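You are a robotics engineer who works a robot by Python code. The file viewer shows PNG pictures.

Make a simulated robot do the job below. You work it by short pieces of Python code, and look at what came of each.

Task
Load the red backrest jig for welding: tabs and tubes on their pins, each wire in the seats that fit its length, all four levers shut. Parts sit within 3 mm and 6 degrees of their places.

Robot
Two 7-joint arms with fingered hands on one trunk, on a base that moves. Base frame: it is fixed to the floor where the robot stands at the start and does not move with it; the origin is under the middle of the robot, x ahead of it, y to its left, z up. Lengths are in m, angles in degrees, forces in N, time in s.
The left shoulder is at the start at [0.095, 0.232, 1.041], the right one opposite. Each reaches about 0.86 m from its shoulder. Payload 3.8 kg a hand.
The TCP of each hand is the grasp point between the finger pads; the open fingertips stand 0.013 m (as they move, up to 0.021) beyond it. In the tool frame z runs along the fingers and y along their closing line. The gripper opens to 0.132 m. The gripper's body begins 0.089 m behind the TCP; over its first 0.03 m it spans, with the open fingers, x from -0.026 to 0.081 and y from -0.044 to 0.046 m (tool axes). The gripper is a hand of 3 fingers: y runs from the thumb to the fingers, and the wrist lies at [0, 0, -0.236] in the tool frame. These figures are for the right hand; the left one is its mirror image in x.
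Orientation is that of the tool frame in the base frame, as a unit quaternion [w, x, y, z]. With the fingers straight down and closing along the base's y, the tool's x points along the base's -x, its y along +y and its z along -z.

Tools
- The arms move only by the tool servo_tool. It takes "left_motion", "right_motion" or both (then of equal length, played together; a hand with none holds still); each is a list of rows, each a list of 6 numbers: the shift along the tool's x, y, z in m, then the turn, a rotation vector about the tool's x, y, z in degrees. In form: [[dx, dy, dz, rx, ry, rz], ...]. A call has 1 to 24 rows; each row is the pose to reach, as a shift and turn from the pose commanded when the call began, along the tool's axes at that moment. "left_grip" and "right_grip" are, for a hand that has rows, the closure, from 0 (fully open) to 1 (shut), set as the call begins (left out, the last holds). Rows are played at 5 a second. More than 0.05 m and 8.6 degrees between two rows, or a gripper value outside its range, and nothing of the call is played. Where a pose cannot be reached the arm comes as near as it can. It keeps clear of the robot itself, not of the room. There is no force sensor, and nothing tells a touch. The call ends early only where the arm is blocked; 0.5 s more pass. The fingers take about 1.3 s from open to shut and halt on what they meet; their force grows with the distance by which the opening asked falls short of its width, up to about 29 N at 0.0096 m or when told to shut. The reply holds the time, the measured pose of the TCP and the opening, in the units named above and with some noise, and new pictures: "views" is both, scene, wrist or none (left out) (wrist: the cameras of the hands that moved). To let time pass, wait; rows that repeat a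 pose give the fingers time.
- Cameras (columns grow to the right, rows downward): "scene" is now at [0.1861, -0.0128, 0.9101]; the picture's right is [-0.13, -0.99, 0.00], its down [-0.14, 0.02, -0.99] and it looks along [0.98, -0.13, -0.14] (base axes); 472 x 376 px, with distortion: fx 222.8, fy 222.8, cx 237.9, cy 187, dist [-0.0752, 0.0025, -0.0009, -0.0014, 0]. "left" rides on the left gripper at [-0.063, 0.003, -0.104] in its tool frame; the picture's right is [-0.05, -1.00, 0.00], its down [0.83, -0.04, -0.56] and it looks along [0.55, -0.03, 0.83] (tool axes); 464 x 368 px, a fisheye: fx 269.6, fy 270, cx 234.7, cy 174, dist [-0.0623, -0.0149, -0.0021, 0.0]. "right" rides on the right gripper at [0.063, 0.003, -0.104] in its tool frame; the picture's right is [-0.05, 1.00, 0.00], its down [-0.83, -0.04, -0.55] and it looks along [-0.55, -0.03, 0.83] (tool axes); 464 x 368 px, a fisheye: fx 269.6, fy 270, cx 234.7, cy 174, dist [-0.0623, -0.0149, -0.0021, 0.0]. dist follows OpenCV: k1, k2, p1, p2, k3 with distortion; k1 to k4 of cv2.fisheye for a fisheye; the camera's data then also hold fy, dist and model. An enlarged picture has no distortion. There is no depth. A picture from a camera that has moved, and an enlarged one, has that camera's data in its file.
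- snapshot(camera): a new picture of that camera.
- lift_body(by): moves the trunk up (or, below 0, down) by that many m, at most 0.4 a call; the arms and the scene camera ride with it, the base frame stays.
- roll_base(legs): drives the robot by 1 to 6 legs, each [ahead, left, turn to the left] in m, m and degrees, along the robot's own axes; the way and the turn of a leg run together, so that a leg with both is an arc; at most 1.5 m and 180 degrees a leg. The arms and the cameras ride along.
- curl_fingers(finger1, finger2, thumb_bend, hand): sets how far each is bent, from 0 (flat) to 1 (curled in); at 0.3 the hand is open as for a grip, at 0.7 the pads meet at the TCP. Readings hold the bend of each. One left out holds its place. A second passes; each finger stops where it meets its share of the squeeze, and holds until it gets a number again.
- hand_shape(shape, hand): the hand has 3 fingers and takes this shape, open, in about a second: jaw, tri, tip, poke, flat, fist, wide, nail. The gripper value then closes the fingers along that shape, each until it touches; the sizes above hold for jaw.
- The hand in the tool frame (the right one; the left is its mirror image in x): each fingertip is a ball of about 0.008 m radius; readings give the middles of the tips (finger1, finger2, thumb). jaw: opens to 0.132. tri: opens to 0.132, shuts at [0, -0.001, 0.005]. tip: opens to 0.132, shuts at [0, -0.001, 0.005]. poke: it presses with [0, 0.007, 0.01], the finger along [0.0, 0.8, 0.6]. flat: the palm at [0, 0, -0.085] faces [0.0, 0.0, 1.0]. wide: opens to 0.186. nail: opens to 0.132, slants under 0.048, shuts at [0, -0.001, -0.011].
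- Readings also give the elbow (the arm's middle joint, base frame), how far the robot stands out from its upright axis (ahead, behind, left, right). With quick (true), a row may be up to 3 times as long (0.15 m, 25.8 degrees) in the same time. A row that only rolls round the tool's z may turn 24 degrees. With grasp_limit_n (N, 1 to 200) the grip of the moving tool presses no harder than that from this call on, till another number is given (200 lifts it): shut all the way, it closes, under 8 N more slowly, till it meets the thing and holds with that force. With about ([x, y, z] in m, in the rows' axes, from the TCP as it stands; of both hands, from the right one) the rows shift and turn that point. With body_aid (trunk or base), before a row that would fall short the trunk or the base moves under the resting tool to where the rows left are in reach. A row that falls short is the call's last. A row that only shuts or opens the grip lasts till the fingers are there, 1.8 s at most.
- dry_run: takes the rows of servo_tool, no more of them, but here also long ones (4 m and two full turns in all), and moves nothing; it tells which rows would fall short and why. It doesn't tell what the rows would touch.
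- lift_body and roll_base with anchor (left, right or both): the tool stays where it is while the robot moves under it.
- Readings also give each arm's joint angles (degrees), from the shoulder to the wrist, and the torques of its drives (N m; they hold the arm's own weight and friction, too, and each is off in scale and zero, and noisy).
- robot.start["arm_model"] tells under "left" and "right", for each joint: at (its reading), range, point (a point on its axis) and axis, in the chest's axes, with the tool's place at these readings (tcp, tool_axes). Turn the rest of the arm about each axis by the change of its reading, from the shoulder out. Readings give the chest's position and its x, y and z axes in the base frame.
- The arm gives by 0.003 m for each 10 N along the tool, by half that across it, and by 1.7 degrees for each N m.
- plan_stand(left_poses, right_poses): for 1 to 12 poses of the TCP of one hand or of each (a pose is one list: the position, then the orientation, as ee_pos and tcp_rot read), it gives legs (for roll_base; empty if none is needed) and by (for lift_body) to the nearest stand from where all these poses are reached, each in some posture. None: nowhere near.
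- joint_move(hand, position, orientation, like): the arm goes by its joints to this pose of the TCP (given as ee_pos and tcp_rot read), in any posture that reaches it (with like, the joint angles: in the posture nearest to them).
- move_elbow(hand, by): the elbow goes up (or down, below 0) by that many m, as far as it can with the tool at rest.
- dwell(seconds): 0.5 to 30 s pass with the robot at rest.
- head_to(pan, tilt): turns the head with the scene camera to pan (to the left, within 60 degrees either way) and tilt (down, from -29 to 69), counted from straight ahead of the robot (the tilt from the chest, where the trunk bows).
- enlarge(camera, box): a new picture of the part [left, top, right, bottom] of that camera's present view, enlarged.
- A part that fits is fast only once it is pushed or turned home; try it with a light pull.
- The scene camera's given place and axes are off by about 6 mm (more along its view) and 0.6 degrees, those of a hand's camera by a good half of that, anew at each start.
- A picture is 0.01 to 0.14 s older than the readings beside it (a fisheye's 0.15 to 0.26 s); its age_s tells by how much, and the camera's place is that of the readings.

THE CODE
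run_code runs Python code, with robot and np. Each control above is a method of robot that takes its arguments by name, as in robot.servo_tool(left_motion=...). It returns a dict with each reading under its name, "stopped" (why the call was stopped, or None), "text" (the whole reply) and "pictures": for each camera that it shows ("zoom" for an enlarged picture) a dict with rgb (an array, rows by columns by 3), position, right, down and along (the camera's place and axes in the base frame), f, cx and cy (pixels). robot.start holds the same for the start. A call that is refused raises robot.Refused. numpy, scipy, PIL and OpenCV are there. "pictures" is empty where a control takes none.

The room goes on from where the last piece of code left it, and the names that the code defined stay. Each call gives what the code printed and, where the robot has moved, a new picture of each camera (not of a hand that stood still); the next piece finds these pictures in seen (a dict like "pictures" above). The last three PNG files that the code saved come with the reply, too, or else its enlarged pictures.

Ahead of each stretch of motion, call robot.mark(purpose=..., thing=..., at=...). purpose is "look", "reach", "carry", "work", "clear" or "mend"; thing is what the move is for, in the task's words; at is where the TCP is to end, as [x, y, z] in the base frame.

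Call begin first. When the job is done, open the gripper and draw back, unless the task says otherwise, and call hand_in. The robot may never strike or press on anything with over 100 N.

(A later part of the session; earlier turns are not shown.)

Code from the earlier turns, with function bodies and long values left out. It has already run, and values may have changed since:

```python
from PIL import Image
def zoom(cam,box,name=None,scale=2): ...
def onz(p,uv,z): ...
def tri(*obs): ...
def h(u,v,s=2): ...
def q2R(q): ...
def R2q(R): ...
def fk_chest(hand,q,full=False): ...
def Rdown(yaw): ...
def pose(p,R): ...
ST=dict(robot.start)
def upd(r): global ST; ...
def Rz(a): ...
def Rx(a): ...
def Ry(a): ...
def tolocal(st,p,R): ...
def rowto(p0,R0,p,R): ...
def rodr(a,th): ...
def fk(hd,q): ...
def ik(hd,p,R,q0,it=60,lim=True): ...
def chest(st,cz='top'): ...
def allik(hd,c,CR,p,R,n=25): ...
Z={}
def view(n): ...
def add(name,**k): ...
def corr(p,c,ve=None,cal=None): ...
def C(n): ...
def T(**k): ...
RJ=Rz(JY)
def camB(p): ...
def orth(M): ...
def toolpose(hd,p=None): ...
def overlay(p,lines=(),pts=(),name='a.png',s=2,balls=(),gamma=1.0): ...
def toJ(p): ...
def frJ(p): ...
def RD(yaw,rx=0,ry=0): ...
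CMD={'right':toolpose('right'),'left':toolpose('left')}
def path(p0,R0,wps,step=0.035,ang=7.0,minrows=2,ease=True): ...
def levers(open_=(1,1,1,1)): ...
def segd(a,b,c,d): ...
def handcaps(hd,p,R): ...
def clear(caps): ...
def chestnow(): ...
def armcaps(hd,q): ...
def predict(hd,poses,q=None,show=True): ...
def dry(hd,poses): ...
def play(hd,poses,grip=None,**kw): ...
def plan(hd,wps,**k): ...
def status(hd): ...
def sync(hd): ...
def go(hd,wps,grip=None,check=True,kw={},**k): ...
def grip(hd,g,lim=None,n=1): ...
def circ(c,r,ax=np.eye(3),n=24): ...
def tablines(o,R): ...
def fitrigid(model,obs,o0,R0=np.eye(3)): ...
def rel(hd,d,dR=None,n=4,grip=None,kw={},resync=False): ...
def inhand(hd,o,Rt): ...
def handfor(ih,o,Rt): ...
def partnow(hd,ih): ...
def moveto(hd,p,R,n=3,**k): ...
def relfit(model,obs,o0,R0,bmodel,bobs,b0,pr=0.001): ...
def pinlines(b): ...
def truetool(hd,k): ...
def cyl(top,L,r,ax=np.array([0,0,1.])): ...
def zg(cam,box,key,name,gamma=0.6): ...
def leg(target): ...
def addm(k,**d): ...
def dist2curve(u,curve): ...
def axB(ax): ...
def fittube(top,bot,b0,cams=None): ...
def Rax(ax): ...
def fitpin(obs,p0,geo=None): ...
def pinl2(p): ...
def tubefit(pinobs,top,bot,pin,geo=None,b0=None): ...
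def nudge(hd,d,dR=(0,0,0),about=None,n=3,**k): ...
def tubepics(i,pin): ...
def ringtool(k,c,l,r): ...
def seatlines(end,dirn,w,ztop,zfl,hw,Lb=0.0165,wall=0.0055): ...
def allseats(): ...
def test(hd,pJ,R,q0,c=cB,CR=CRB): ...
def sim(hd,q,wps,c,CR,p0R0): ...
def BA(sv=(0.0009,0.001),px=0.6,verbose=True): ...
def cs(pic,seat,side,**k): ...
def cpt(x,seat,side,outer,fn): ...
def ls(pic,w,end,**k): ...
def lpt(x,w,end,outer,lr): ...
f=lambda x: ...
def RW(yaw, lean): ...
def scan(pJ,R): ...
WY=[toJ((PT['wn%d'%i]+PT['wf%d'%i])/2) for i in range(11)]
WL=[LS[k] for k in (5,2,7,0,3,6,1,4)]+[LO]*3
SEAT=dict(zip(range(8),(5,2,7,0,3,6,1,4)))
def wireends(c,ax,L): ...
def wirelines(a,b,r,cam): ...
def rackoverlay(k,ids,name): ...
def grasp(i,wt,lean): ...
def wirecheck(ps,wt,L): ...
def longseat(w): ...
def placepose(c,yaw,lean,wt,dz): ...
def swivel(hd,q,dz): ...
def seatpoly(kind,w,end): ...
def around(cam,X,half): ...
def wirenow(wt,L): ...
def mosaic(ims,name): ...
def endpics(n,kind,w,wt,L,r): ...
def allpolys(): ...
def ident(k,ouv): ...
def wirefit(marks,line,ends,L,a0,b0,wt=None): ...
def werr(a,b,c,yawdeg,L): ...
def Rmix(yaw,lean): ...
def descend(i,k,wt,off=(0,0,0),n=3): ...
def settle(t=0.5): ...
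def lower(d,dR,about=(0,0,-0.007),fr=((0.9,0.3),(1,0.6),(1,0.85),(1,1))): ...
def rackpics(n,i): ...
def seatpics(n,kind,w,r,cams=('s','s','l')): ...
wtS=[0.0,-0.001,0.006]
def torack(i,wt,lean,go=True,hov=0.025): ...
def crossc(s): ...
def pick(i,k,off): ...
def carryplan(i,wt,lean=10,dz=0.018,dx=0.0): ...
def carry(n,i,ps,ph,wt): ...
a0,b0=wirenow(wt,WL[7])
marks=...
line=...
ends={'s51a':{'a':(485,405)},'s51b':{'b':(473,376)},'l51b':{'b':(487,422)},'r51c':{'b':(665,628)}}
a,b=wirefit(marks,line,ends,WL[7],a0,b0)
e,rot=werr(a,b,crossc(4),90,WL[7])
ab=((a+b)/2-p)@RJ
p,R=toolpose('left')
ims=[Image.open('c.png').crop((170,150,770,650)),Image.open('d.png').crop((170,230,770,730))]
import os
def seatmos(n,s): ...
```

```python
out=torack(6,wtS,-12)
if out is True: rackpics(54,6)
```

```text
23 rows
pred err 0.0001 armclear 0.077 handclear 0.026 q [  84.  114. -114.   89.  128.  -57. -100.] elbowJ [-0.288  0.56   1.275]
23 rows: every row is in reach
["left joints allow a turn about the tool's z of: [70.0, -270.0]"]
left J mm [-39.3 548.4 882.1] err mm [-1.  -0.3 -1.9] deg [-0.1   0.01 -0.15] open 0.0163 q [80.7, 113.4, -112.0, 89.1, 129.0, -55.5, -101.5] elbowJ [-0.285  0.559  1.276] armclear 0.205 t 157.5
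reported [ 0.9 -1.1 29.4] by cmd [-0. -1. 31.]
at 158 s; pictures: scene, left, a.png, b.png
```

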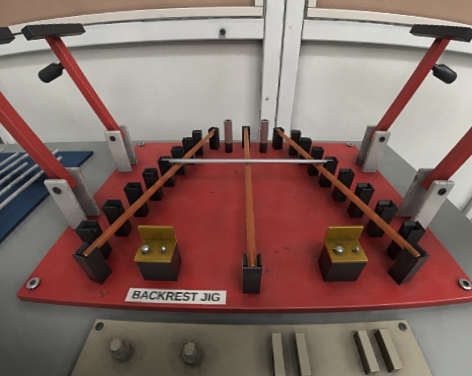

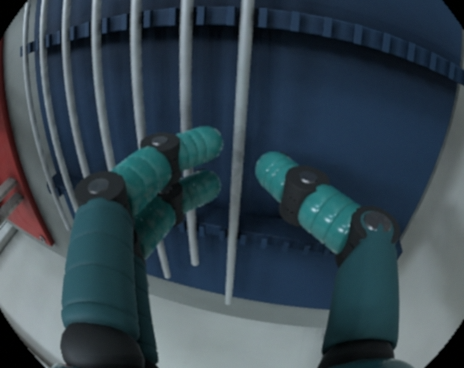

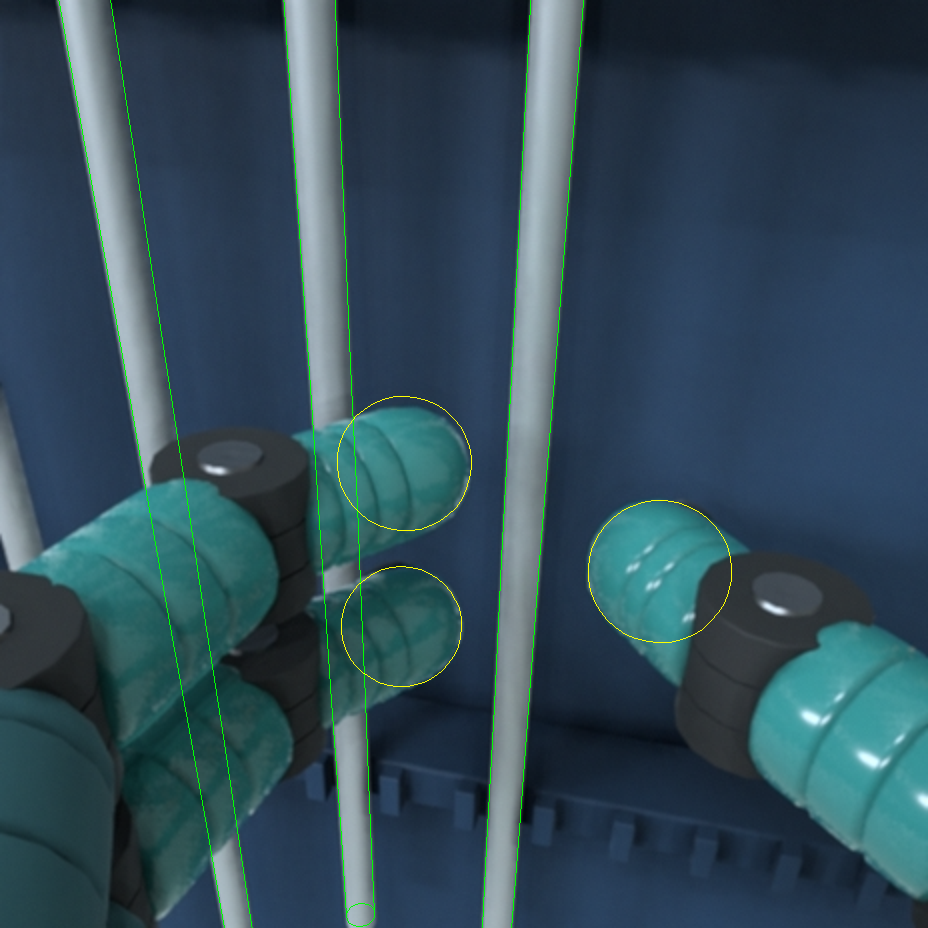

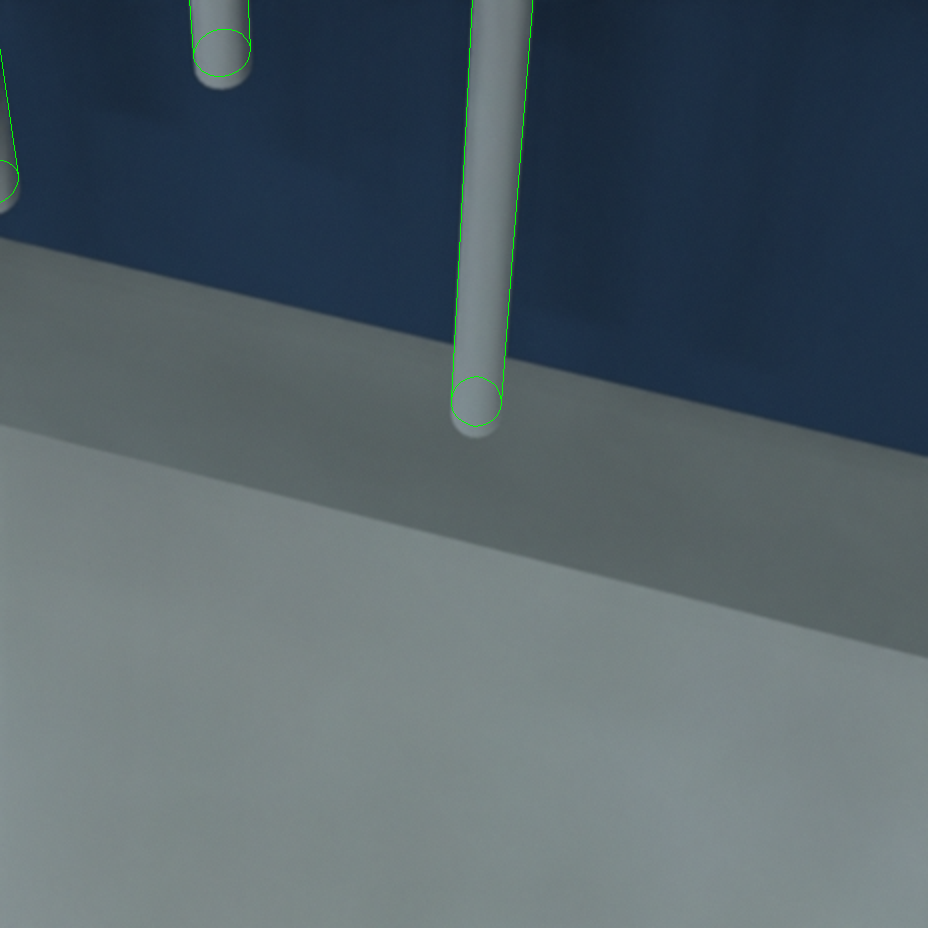

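```python
wt=pick(6,'l54a',(1.5,0,0.3)); wt[2]=0.0075; print(wt)
ps,ok,ph=carryplan(6,wt)
if ok and ST['left_opening']>0.001: carry(55,6,ps,ph,wt)
```

```text
cur [ 2.4 -1.1 29.7]
["left joints allow a turn about the tool's z of: [70.0, -270.0]"]
left J mm [-35.6 543.1 861.3] err mm [ 0.2 -0.8  0.6] deg [-0.17 -0.09 -0.13] open 0.0163 q [78.9, 110.7, -113.2, 88.3, 130.7, -52.1, -102.1] elbowJ [-0.272  0.558  1.27 ] armclear 0.203 t 159.0
open 0.0019 [[-0.0118, 0.0073, 0.0043], [0.0125, 0.0069, 0.0053], [-0.0003, -0.0097, 0.0038]] None
[0.0, -0.0013, 0.0075]
24 rows
pred err 0.0001 armclear 0.071 handclear 0.029 q [ 94.  45. -86. 120.  77. -81. -67.] elbowJ [-0.055  0.28   1.205]
24 rows: every row is in reach
wire clear 0.035 at row 15, max y 0.643
["left joints allow a turn about the tool's z of: [110.0, -250.0]"]
left J mm [-92.5  -0.3 902.8] err mm [-1.2 -0.1 -1.3] deg [0.11 0.2  0.02] open 0.0 q [95.8, 44.9, -88.0, 119.9, 77.4, -78.7, -66.5] elbowJ [-0.056  0.276  1.214] armclear 0.076 t 165.4
model ends [-90.  166.5 895.8] [ -89.9 -167.   895.2]
at 166 s; pictures: scene, left, a.png, b.png, c.png
```

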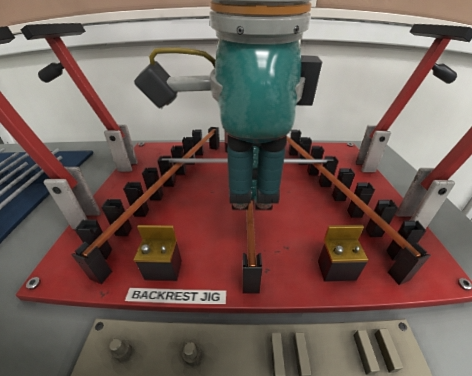

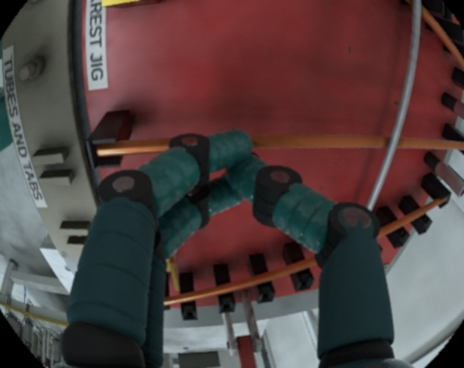

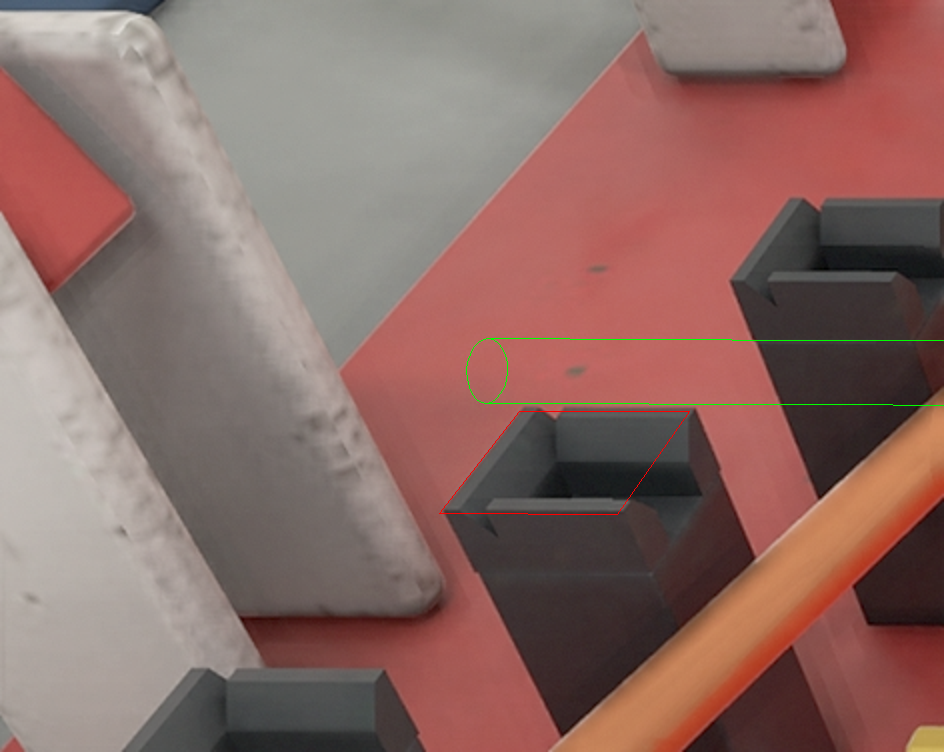

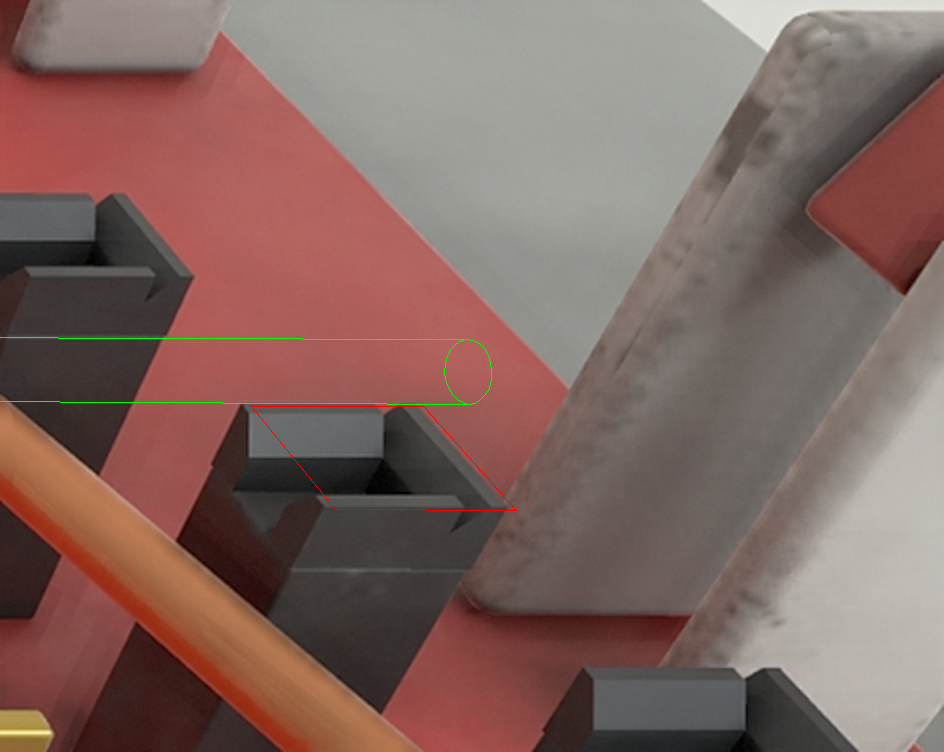

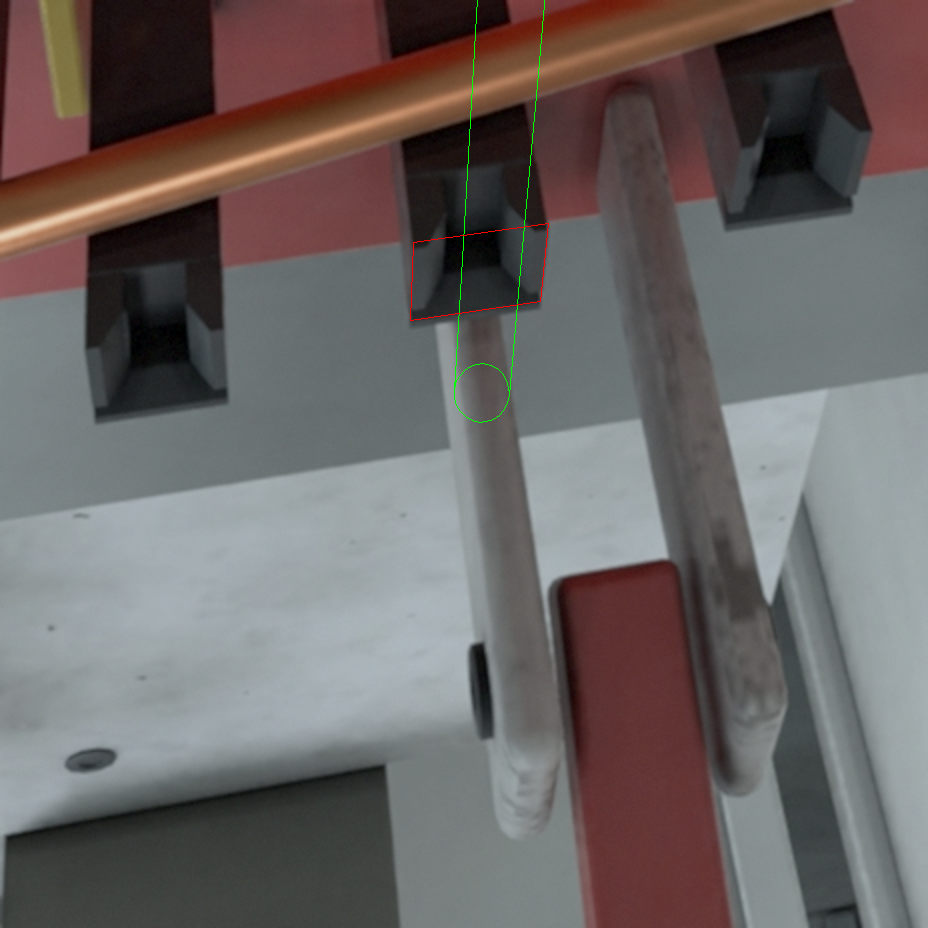

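```python
robot.mark(purpose='look',thing='cross wire',at=list(CMD['left'][0]))
r=upd(robot.head_to(pan=60,tilt=30)); Z['s56']=r['pictures']['scene']; overlay(Z['s56'],name='a.png',gamma=0.8)
```

```text
at 167 s; pictures: scene, a.png
```

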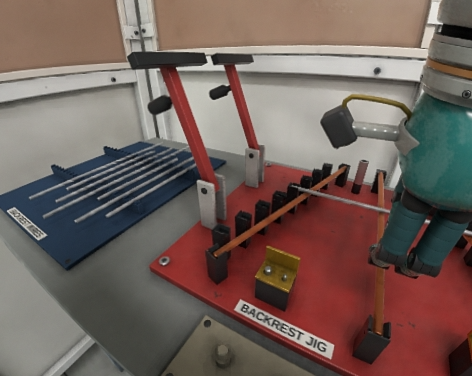

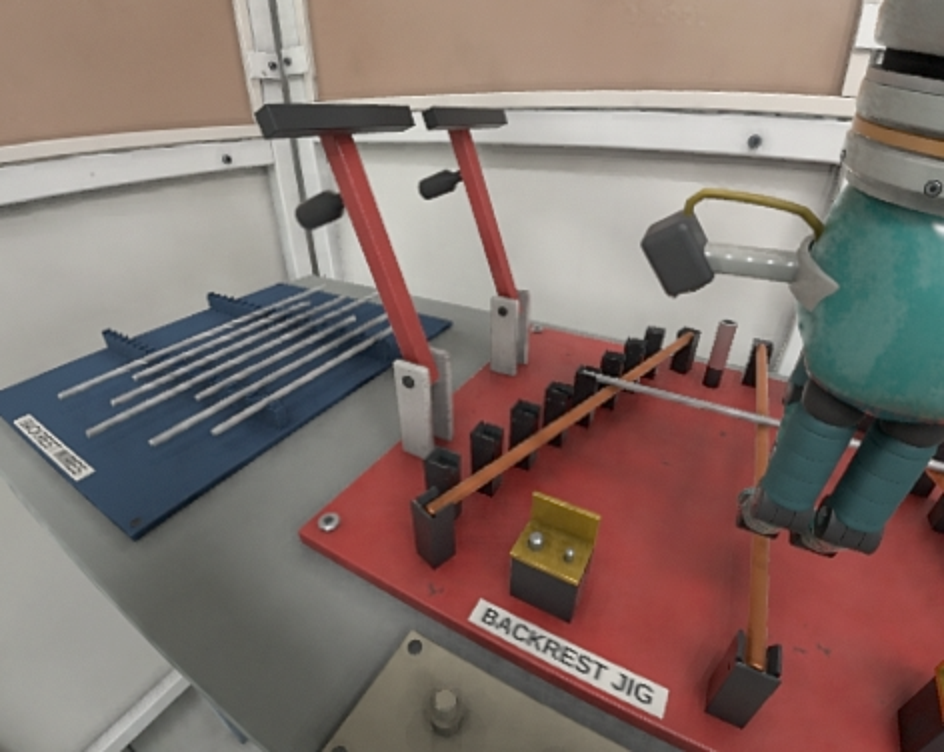

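```python
Z['s56a']=zoom('scene',[20,125,130,230]); Z['s56b']=zoom('scene',[90,120,210,210])
for k,nm in (('s56a','a.png'),('s56b','b.png')):
    cam=C(k); L=[]
    for i in range(7): L+=wirelines(frJ(WY[i]-[WL[i]/2,0,0]),frJ(WY[i]+[WL[i]/2,0,0]),0.003,cam)
    overlay(cam,L,name=nm)
```

```text
at 167 s; pictures: a.png, b.png
```

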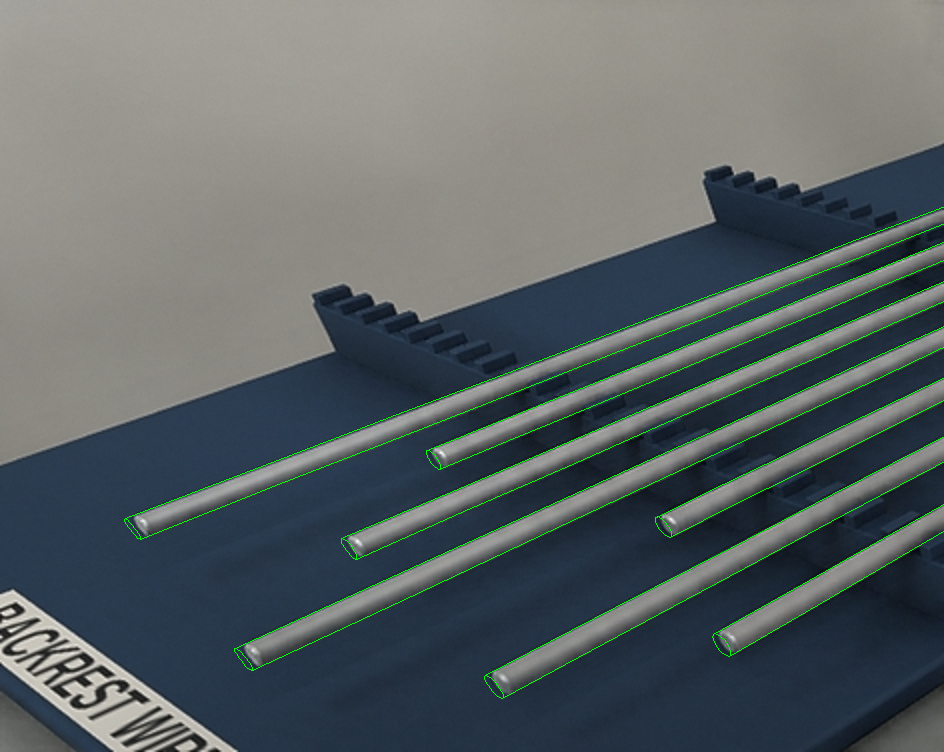

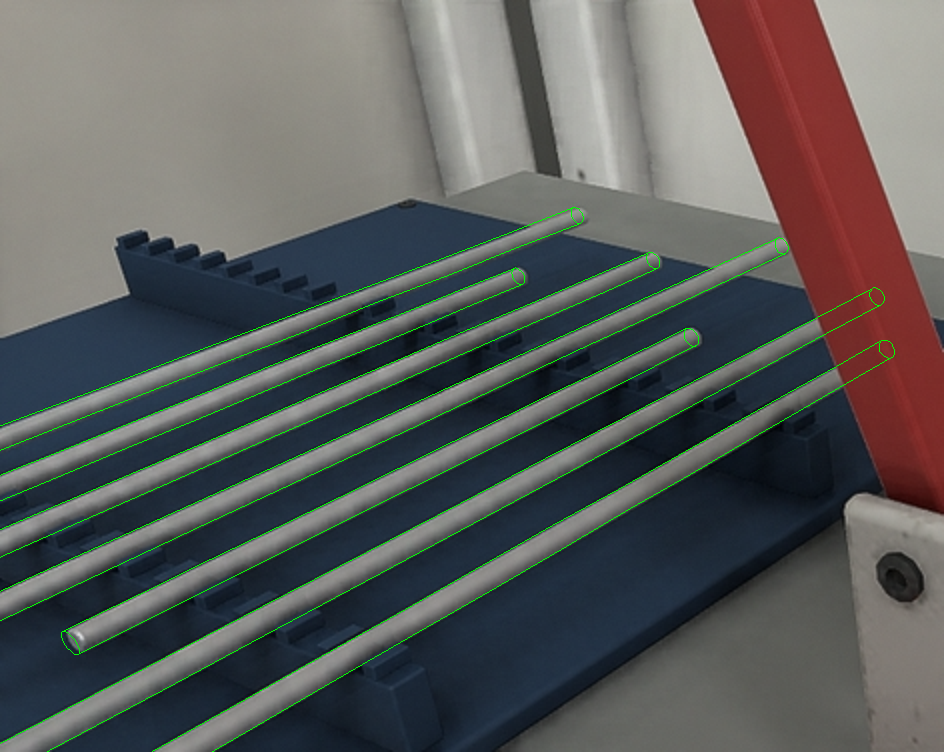

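```python
wtS=[0.0,-0.001,0.0035]
for i in range(7): WY[i][0]+=0.0012
robot.mark(purpose='mend',thing='cross wire',at=list(grasp(6,wtS,-12)[0]))
upd(robot.head_to(pan=17,tilt=36))
ps=torack(6,wtS,-12,go=False)
play('left',ps,grip=0.885); settle(); rackpics(57,6)
```

```text
23 rows
pred err 0.0001 armclear 0.088 handclear 0.026 q [  81.  113. -112.   89.  129.  -56. -101.] elbowJ [-0.286  0.56   1.275]
23 rows: every row is in reach
["left joints allow a turn about the tool's z of: [70.0, -270.0]"]
left J mm [-35.5 550.  878.4] err mm [ 1.5  1.8 -3.1] deg [-0.18 -0.14 -0.21] open 0.015 q [77.8, 112.7, -109.3, 88.2, 130.1, -55.4, -102.2] elbowJ [-0.281  0.559  1.274] armclear 0.203 t 173.4
reported [-1.5  1.4 26.2] by cmd [-0.  -1.  28.5]
at 174 s; pictures: scene, left, a.png, b.png
```

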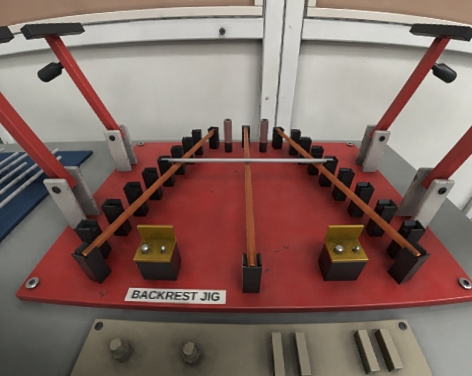

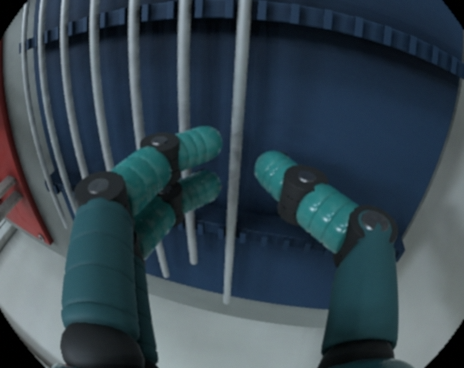

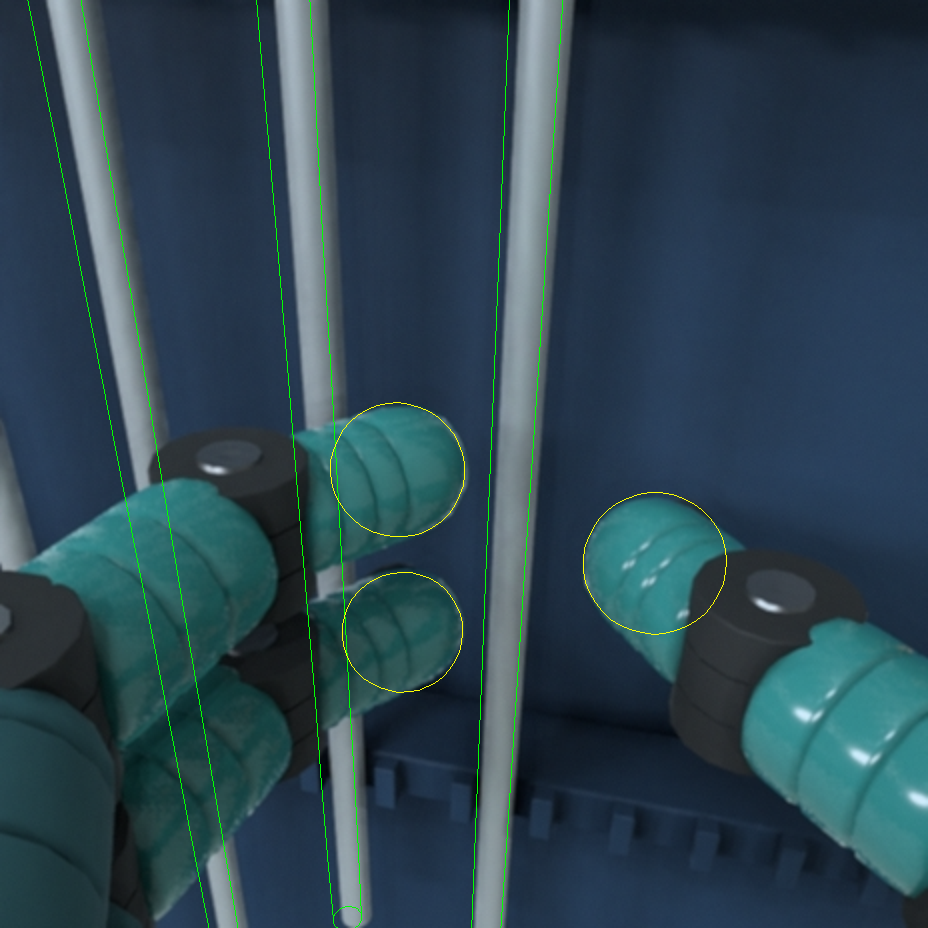

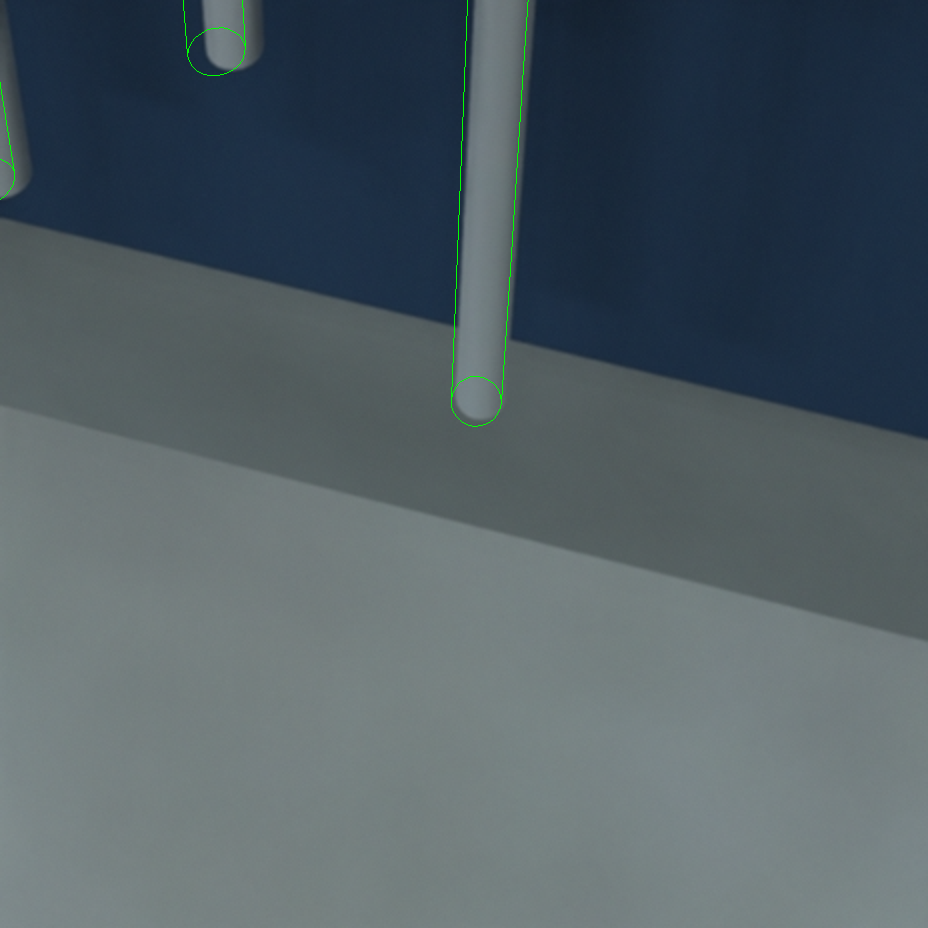

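```python
descend(6,'l57a',wtS,off=(0.3,-1.1,1.1)); settle()
rackpics(58,6)
```

```text
cur [-1.2  0.3 27.3]
["left joints allow a turn about the tool's z of: [70.0, -270.0]"]
left J mm [-38.9 541.8 857.5] err mm [-0.7 -0.1 -1. ] deg [-0.17 -0.07 -0.2 ] open 0.0149 q [75.9, 110.8, -110.6, 89.1, 131.1, -51.3, -102.3] elbowJ [-0.275  0.559  1.267] armclear 0.202 t 175.0
reported [ 2.  -2.6  4. ] by cmd [ 1.2 -2.3  4.7]
at 175 s; pictures: scene, left, a.png, b.png
```

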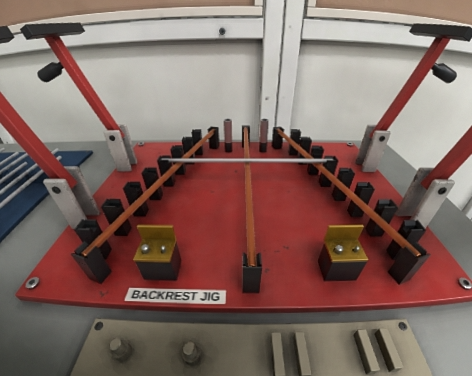

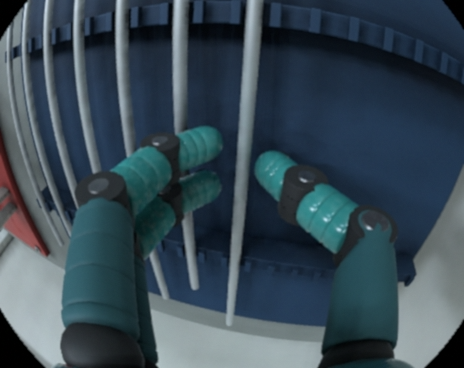

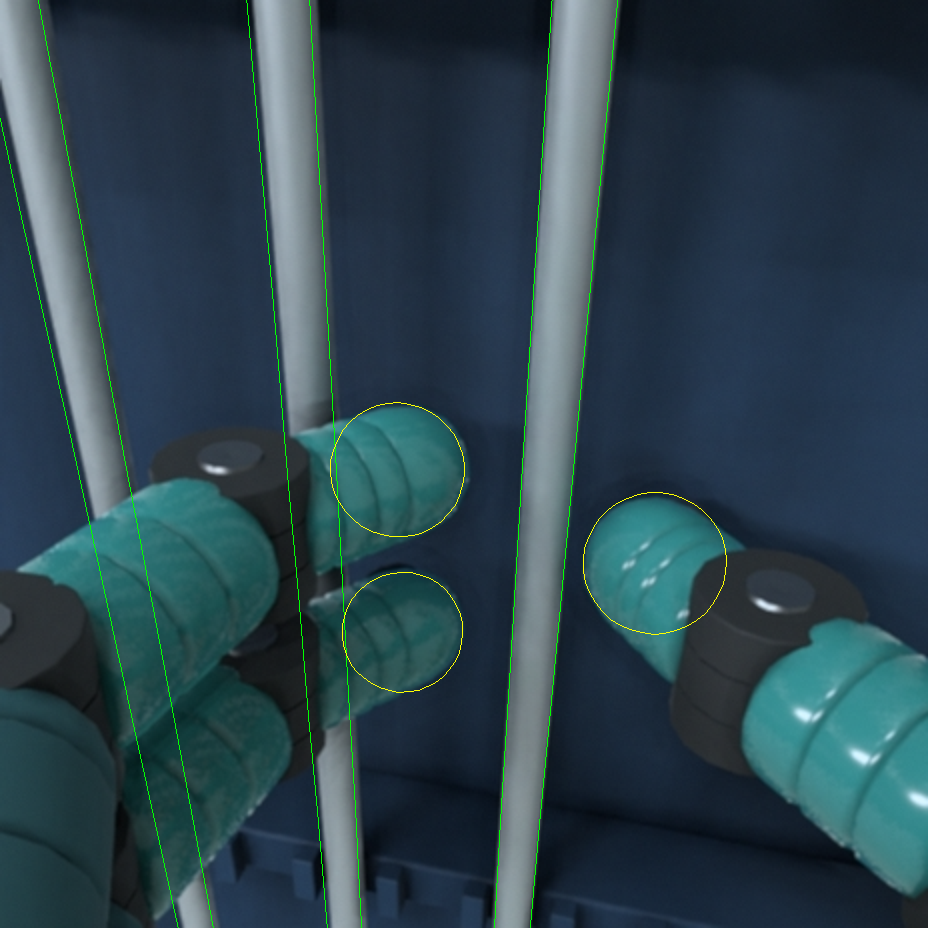

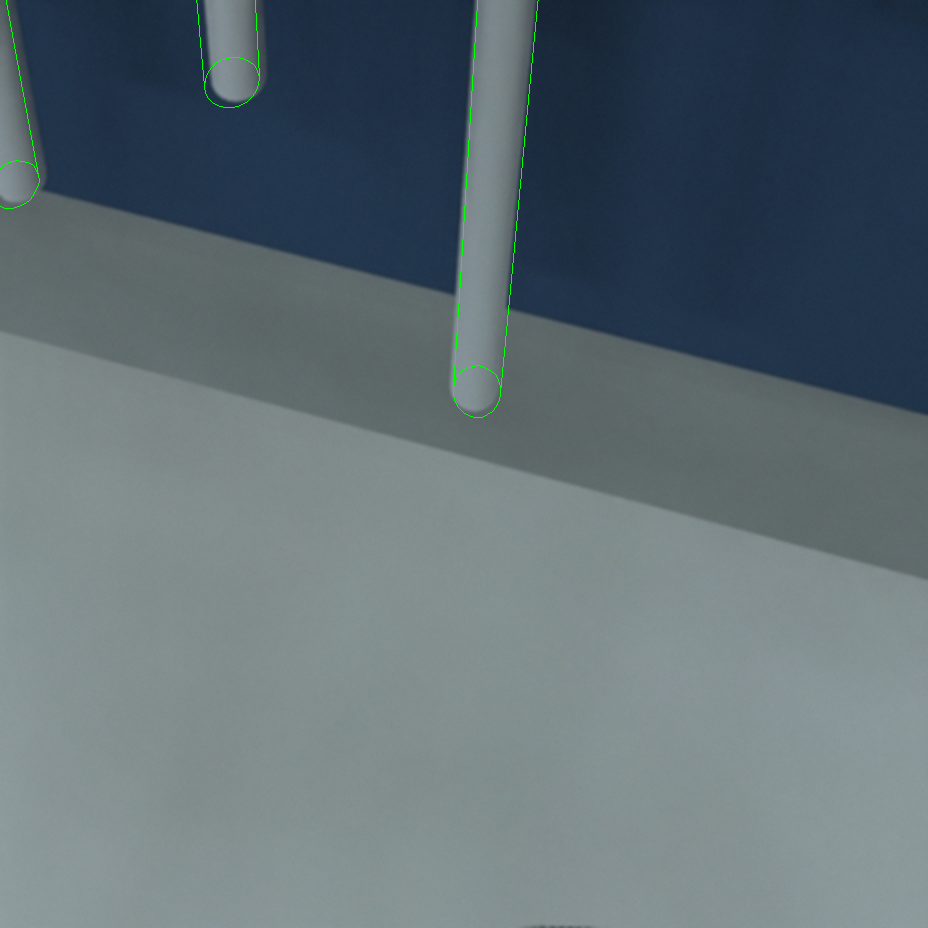

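```python
p0,R0=CMD['left']
play('left',[(p0+R0@np.array([0.001,-0.001,0.0012]),R0)],grip=1.0,grasp_limit_n=15); print(ST['left_opening'],ST['left_fingertips'],ST['left_bend'])
Z['l59a']=zoom('left',[190,110,290,220]); overlay(Z['l59a'],name='a.png',gamma=0.8)
```

```text
["left joints allow a turn about the tool's z of: [70.0, -270.0]"]
left J mm [-37.1 542.3 857.3] err mm [ 0.1 -0.3  0.3] deg [-0.38 -0.14 -0.19] open 0.0024 q [75.7, 110.6, -110.6, 88.7, 131.3, -51.3, -102.6] elbowJ [-0.271  0.558  1.266] armclear 0.201 t 176.1
0.0024 [[-0.0125, 0.0106, 0.0061], [0.0122, 0.011, 0.0047], [0.0002, -0.0107, 0.0052]] [0.69, 0.69, 0.7]
at 176 s; pictures: scene, left, a.png
```

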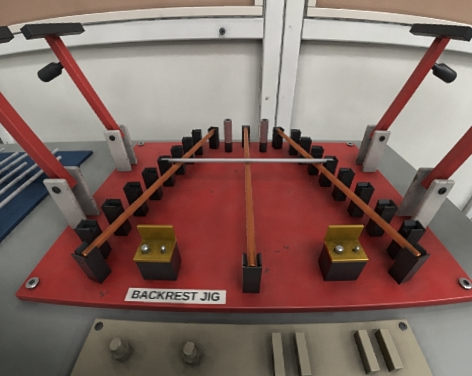

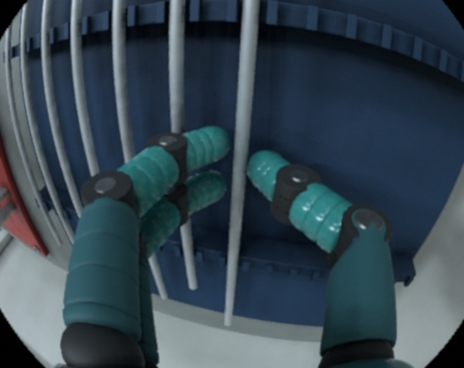

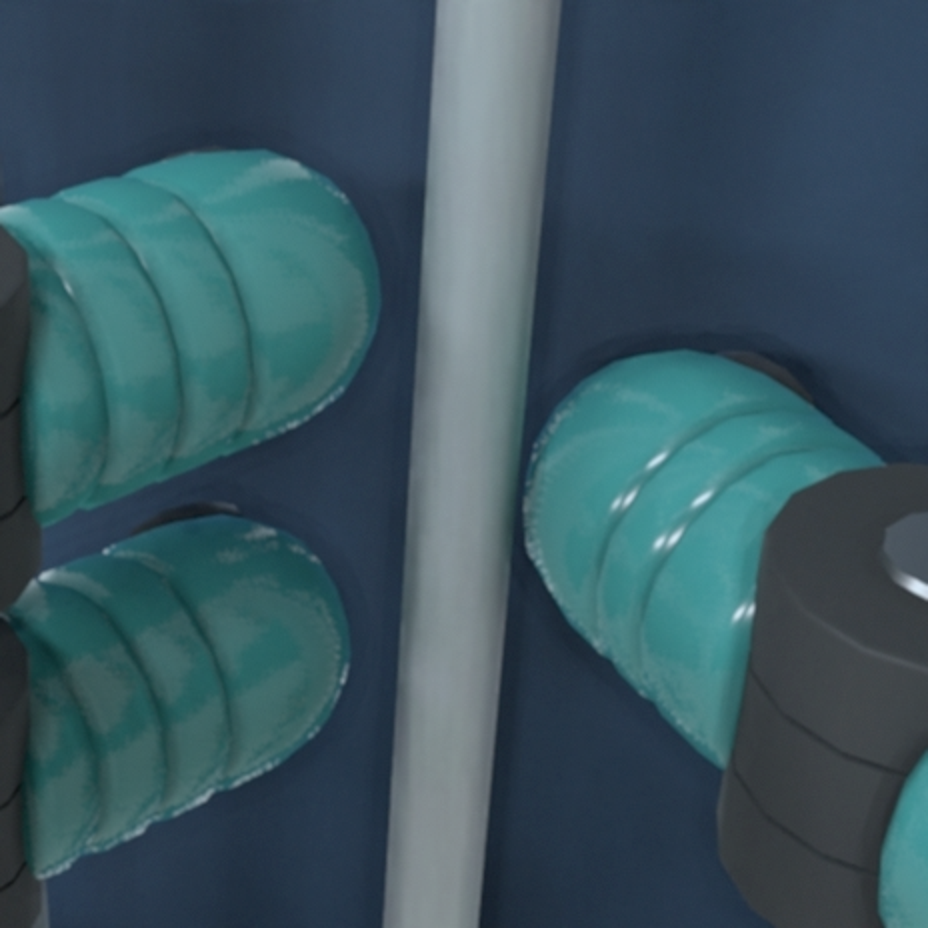

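```python
settle(); print(ST['left_opening'],ST['left_fingertips'],ST['left_bend'])
Z['l60a']=zoom('left',[190,110,290,220]); overlay(Z['l60a'],name='a.png',gamma=0.8)
```

```text
0.0004 [[-0.0127, 0.0093, 0.0054], [0.0121, 0.009, 0.0045], [0.0004, -0.0094, 0.0039]] [0.7, 0.7, 0.7]
at 177 s; pictures: scene, a.png
```

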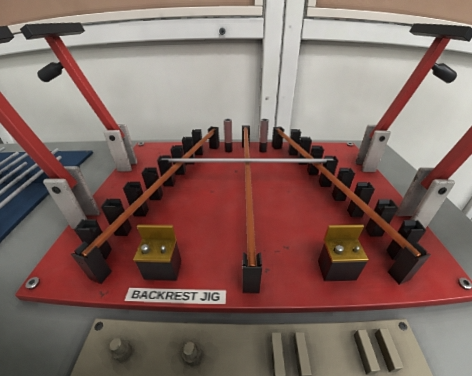

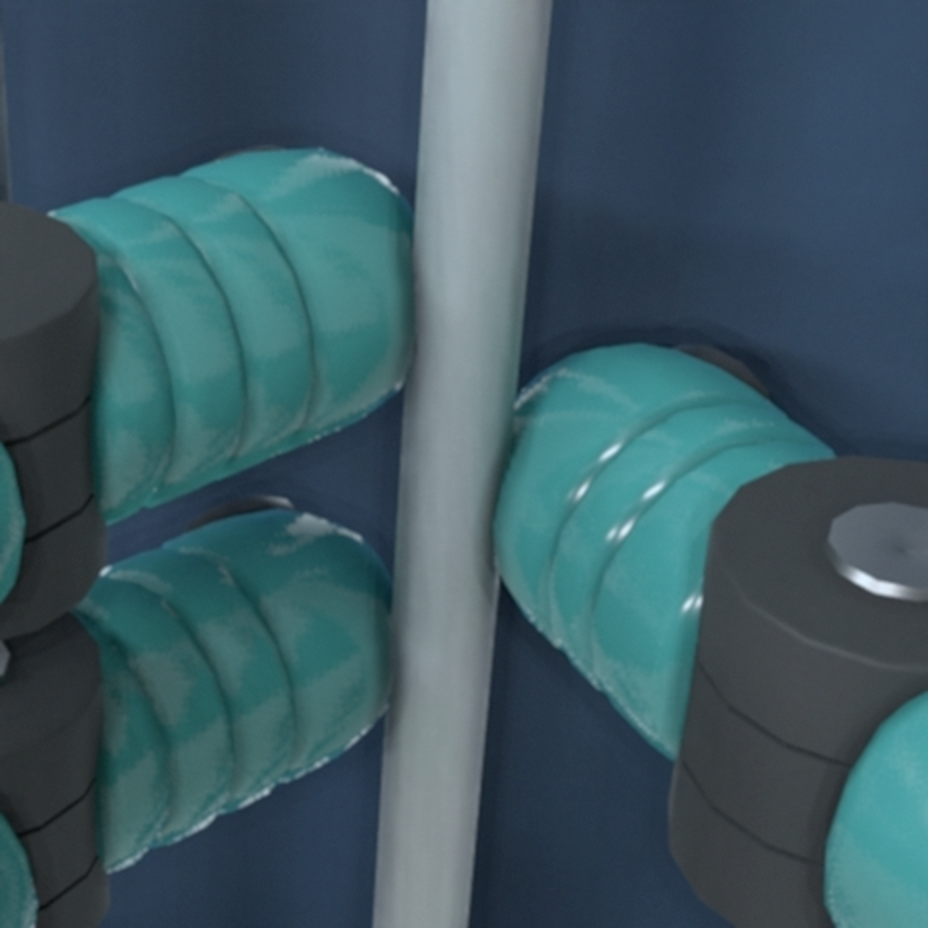

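```python
def liftoff():
    p0,R0=CMD['left']; robot.mark(purpose='carry',thing='cross wire',at=list(p0+[0,0,0.04]))
    play('left',[(p0+[0,0,z],R0) for z in (0.006,0.018,0.04)]); print(ST['left_opening'],ST['left_fingertips'])
liftoff()
Z['l61a']=zoom('left',[190,110,290,220]); overlay(Z['l61a'],name='a.png',gamma=0.8)
```

```text
["left joints allow a turn about the tool's z of: [70.0, -270.0]"]
left J mm [-38.1 544.7 898.1] err mm [-0.9  2.   1. ] deg [-0.17 -0.13 -0.17] open 0.0007 q [77.9, 115.0, -106.1, 90.3, 127.9, -58.0, -99.7] elbowJ [-0.29   0.56   1.277] armclear 0.205 t 177.7
0.0007 [[-0.0121, 0.0075, 0.0045], [0.0121, 0.009, 0.0045], [-0.0007, -0.0087, 0.0039]]
at 178 s; pictures: scene, left, a.png
```

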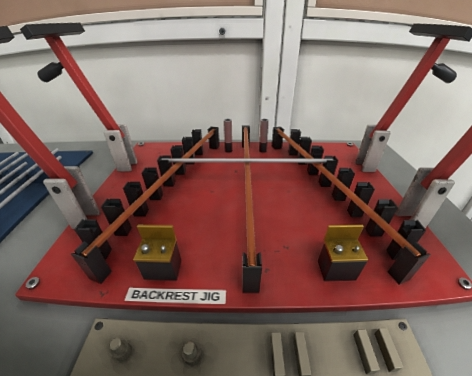

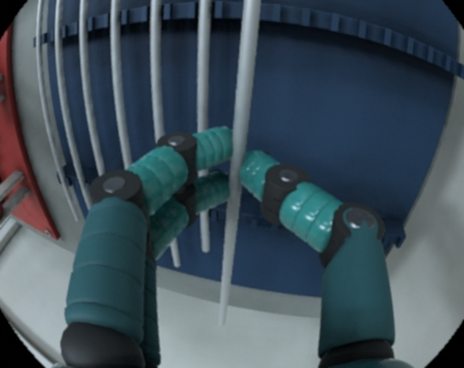

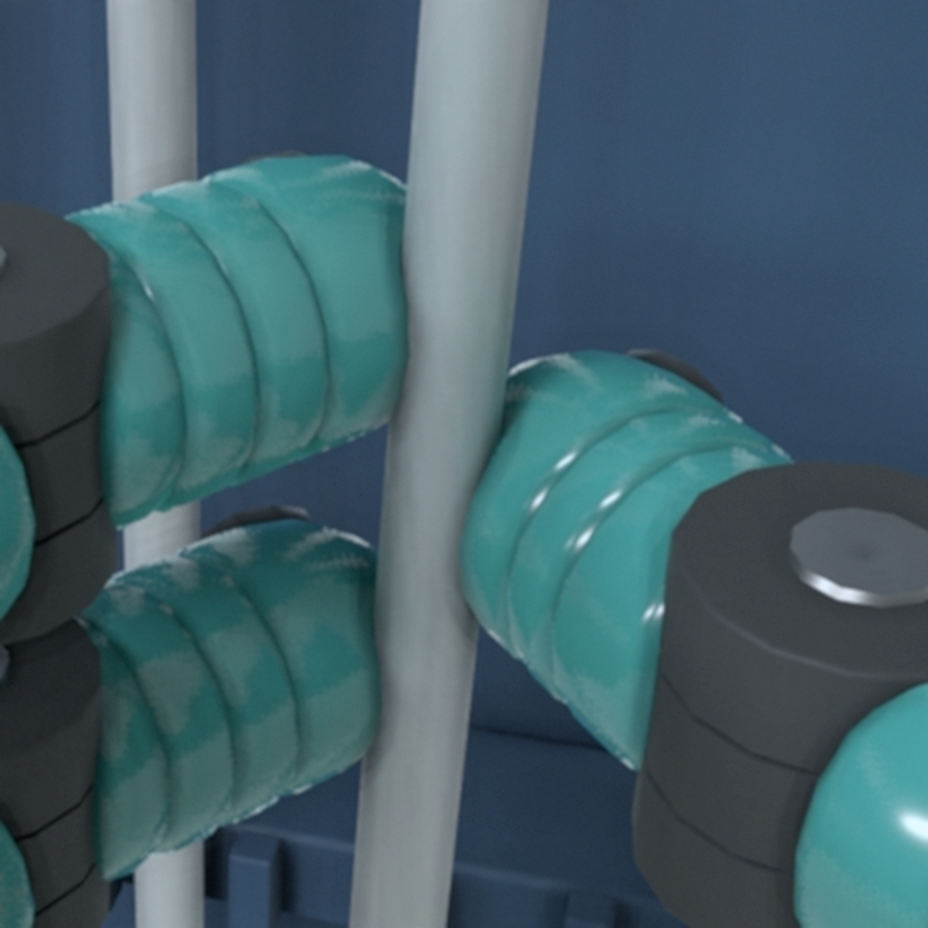

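```python
def carryplan(i,wt,lean=12,dz=0.018,dx=0.0):
    s=SEAT[i]; c=crossc(s)+[dx,0,0]; p0,R0=CMD['left']; P0=toJ(p0); ph,Rh=placepose(c,90,lean,wt,dz); x=c[0]
    wps=[(frJ([P0[0],P0[1]-(0.012 if i>3 else -0.003),0.98]),R0),(frJ([-0.03,min(0.46,P0[1]-0.002),1.10]),RW(172,-6)),(frJ([-0.02+0.15*x,0.26,1.125]),RW(140,0)),(frJ([0.6*x,0.06,1.10]),RW(108,6)),(ph+RJ@[-0.1*x,0,0.09],Rh),(ph,Rh)]
    ps=path(p0,R0,wps,step=0.044,ang=8.0)
    if len(ps)<24: ps[-1:]=[((ps[-2][0]*0.3+ps[-1][0]*0.7),ps[-1][1]),ps[-1]]
    print(len(ps),'rows'); predict('left',ps); ok=dry('left',ps); wc=wirecheck(ps,wt,WL[i])
    return ps,ok and wc>0.012,ph
wt=[0.0005,-0.0003,0.0045]
ps,ok,ph=carryplan(6,wt)
if ok: carry(62,6,ps,ph,wt)
```

```text
22 rows
pred err 0.0001 armclear 0.060 handclear 0.030 q [ 92.  44. -83. 121.  74. -84. -66.] elbowJ [-0.054  0.281  1.191]
22 rows: every row is in reach
wire clear 0.038 at row 13, max y 0.640
["left joints allow a turn about the tool's z of: [110.0, -250.0]"]
left J mm [-91.7   1.8 901.8] err mm [-1.8  1.4  0.5] deg [-0.08  0.21  0.09] open 0.0 q [94.8, 44.6, -87.3, 121.2, 74.7, -80.4, -64.7] elbowJ [-0.055  0.28   1.206] armclear 0.072 t 182.4
model ends [-90.6 168.  897.5] [ -90.2 -165.5  898. ]
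at 183 s; pictures: scene, left, a.png, b.png, c.png
```

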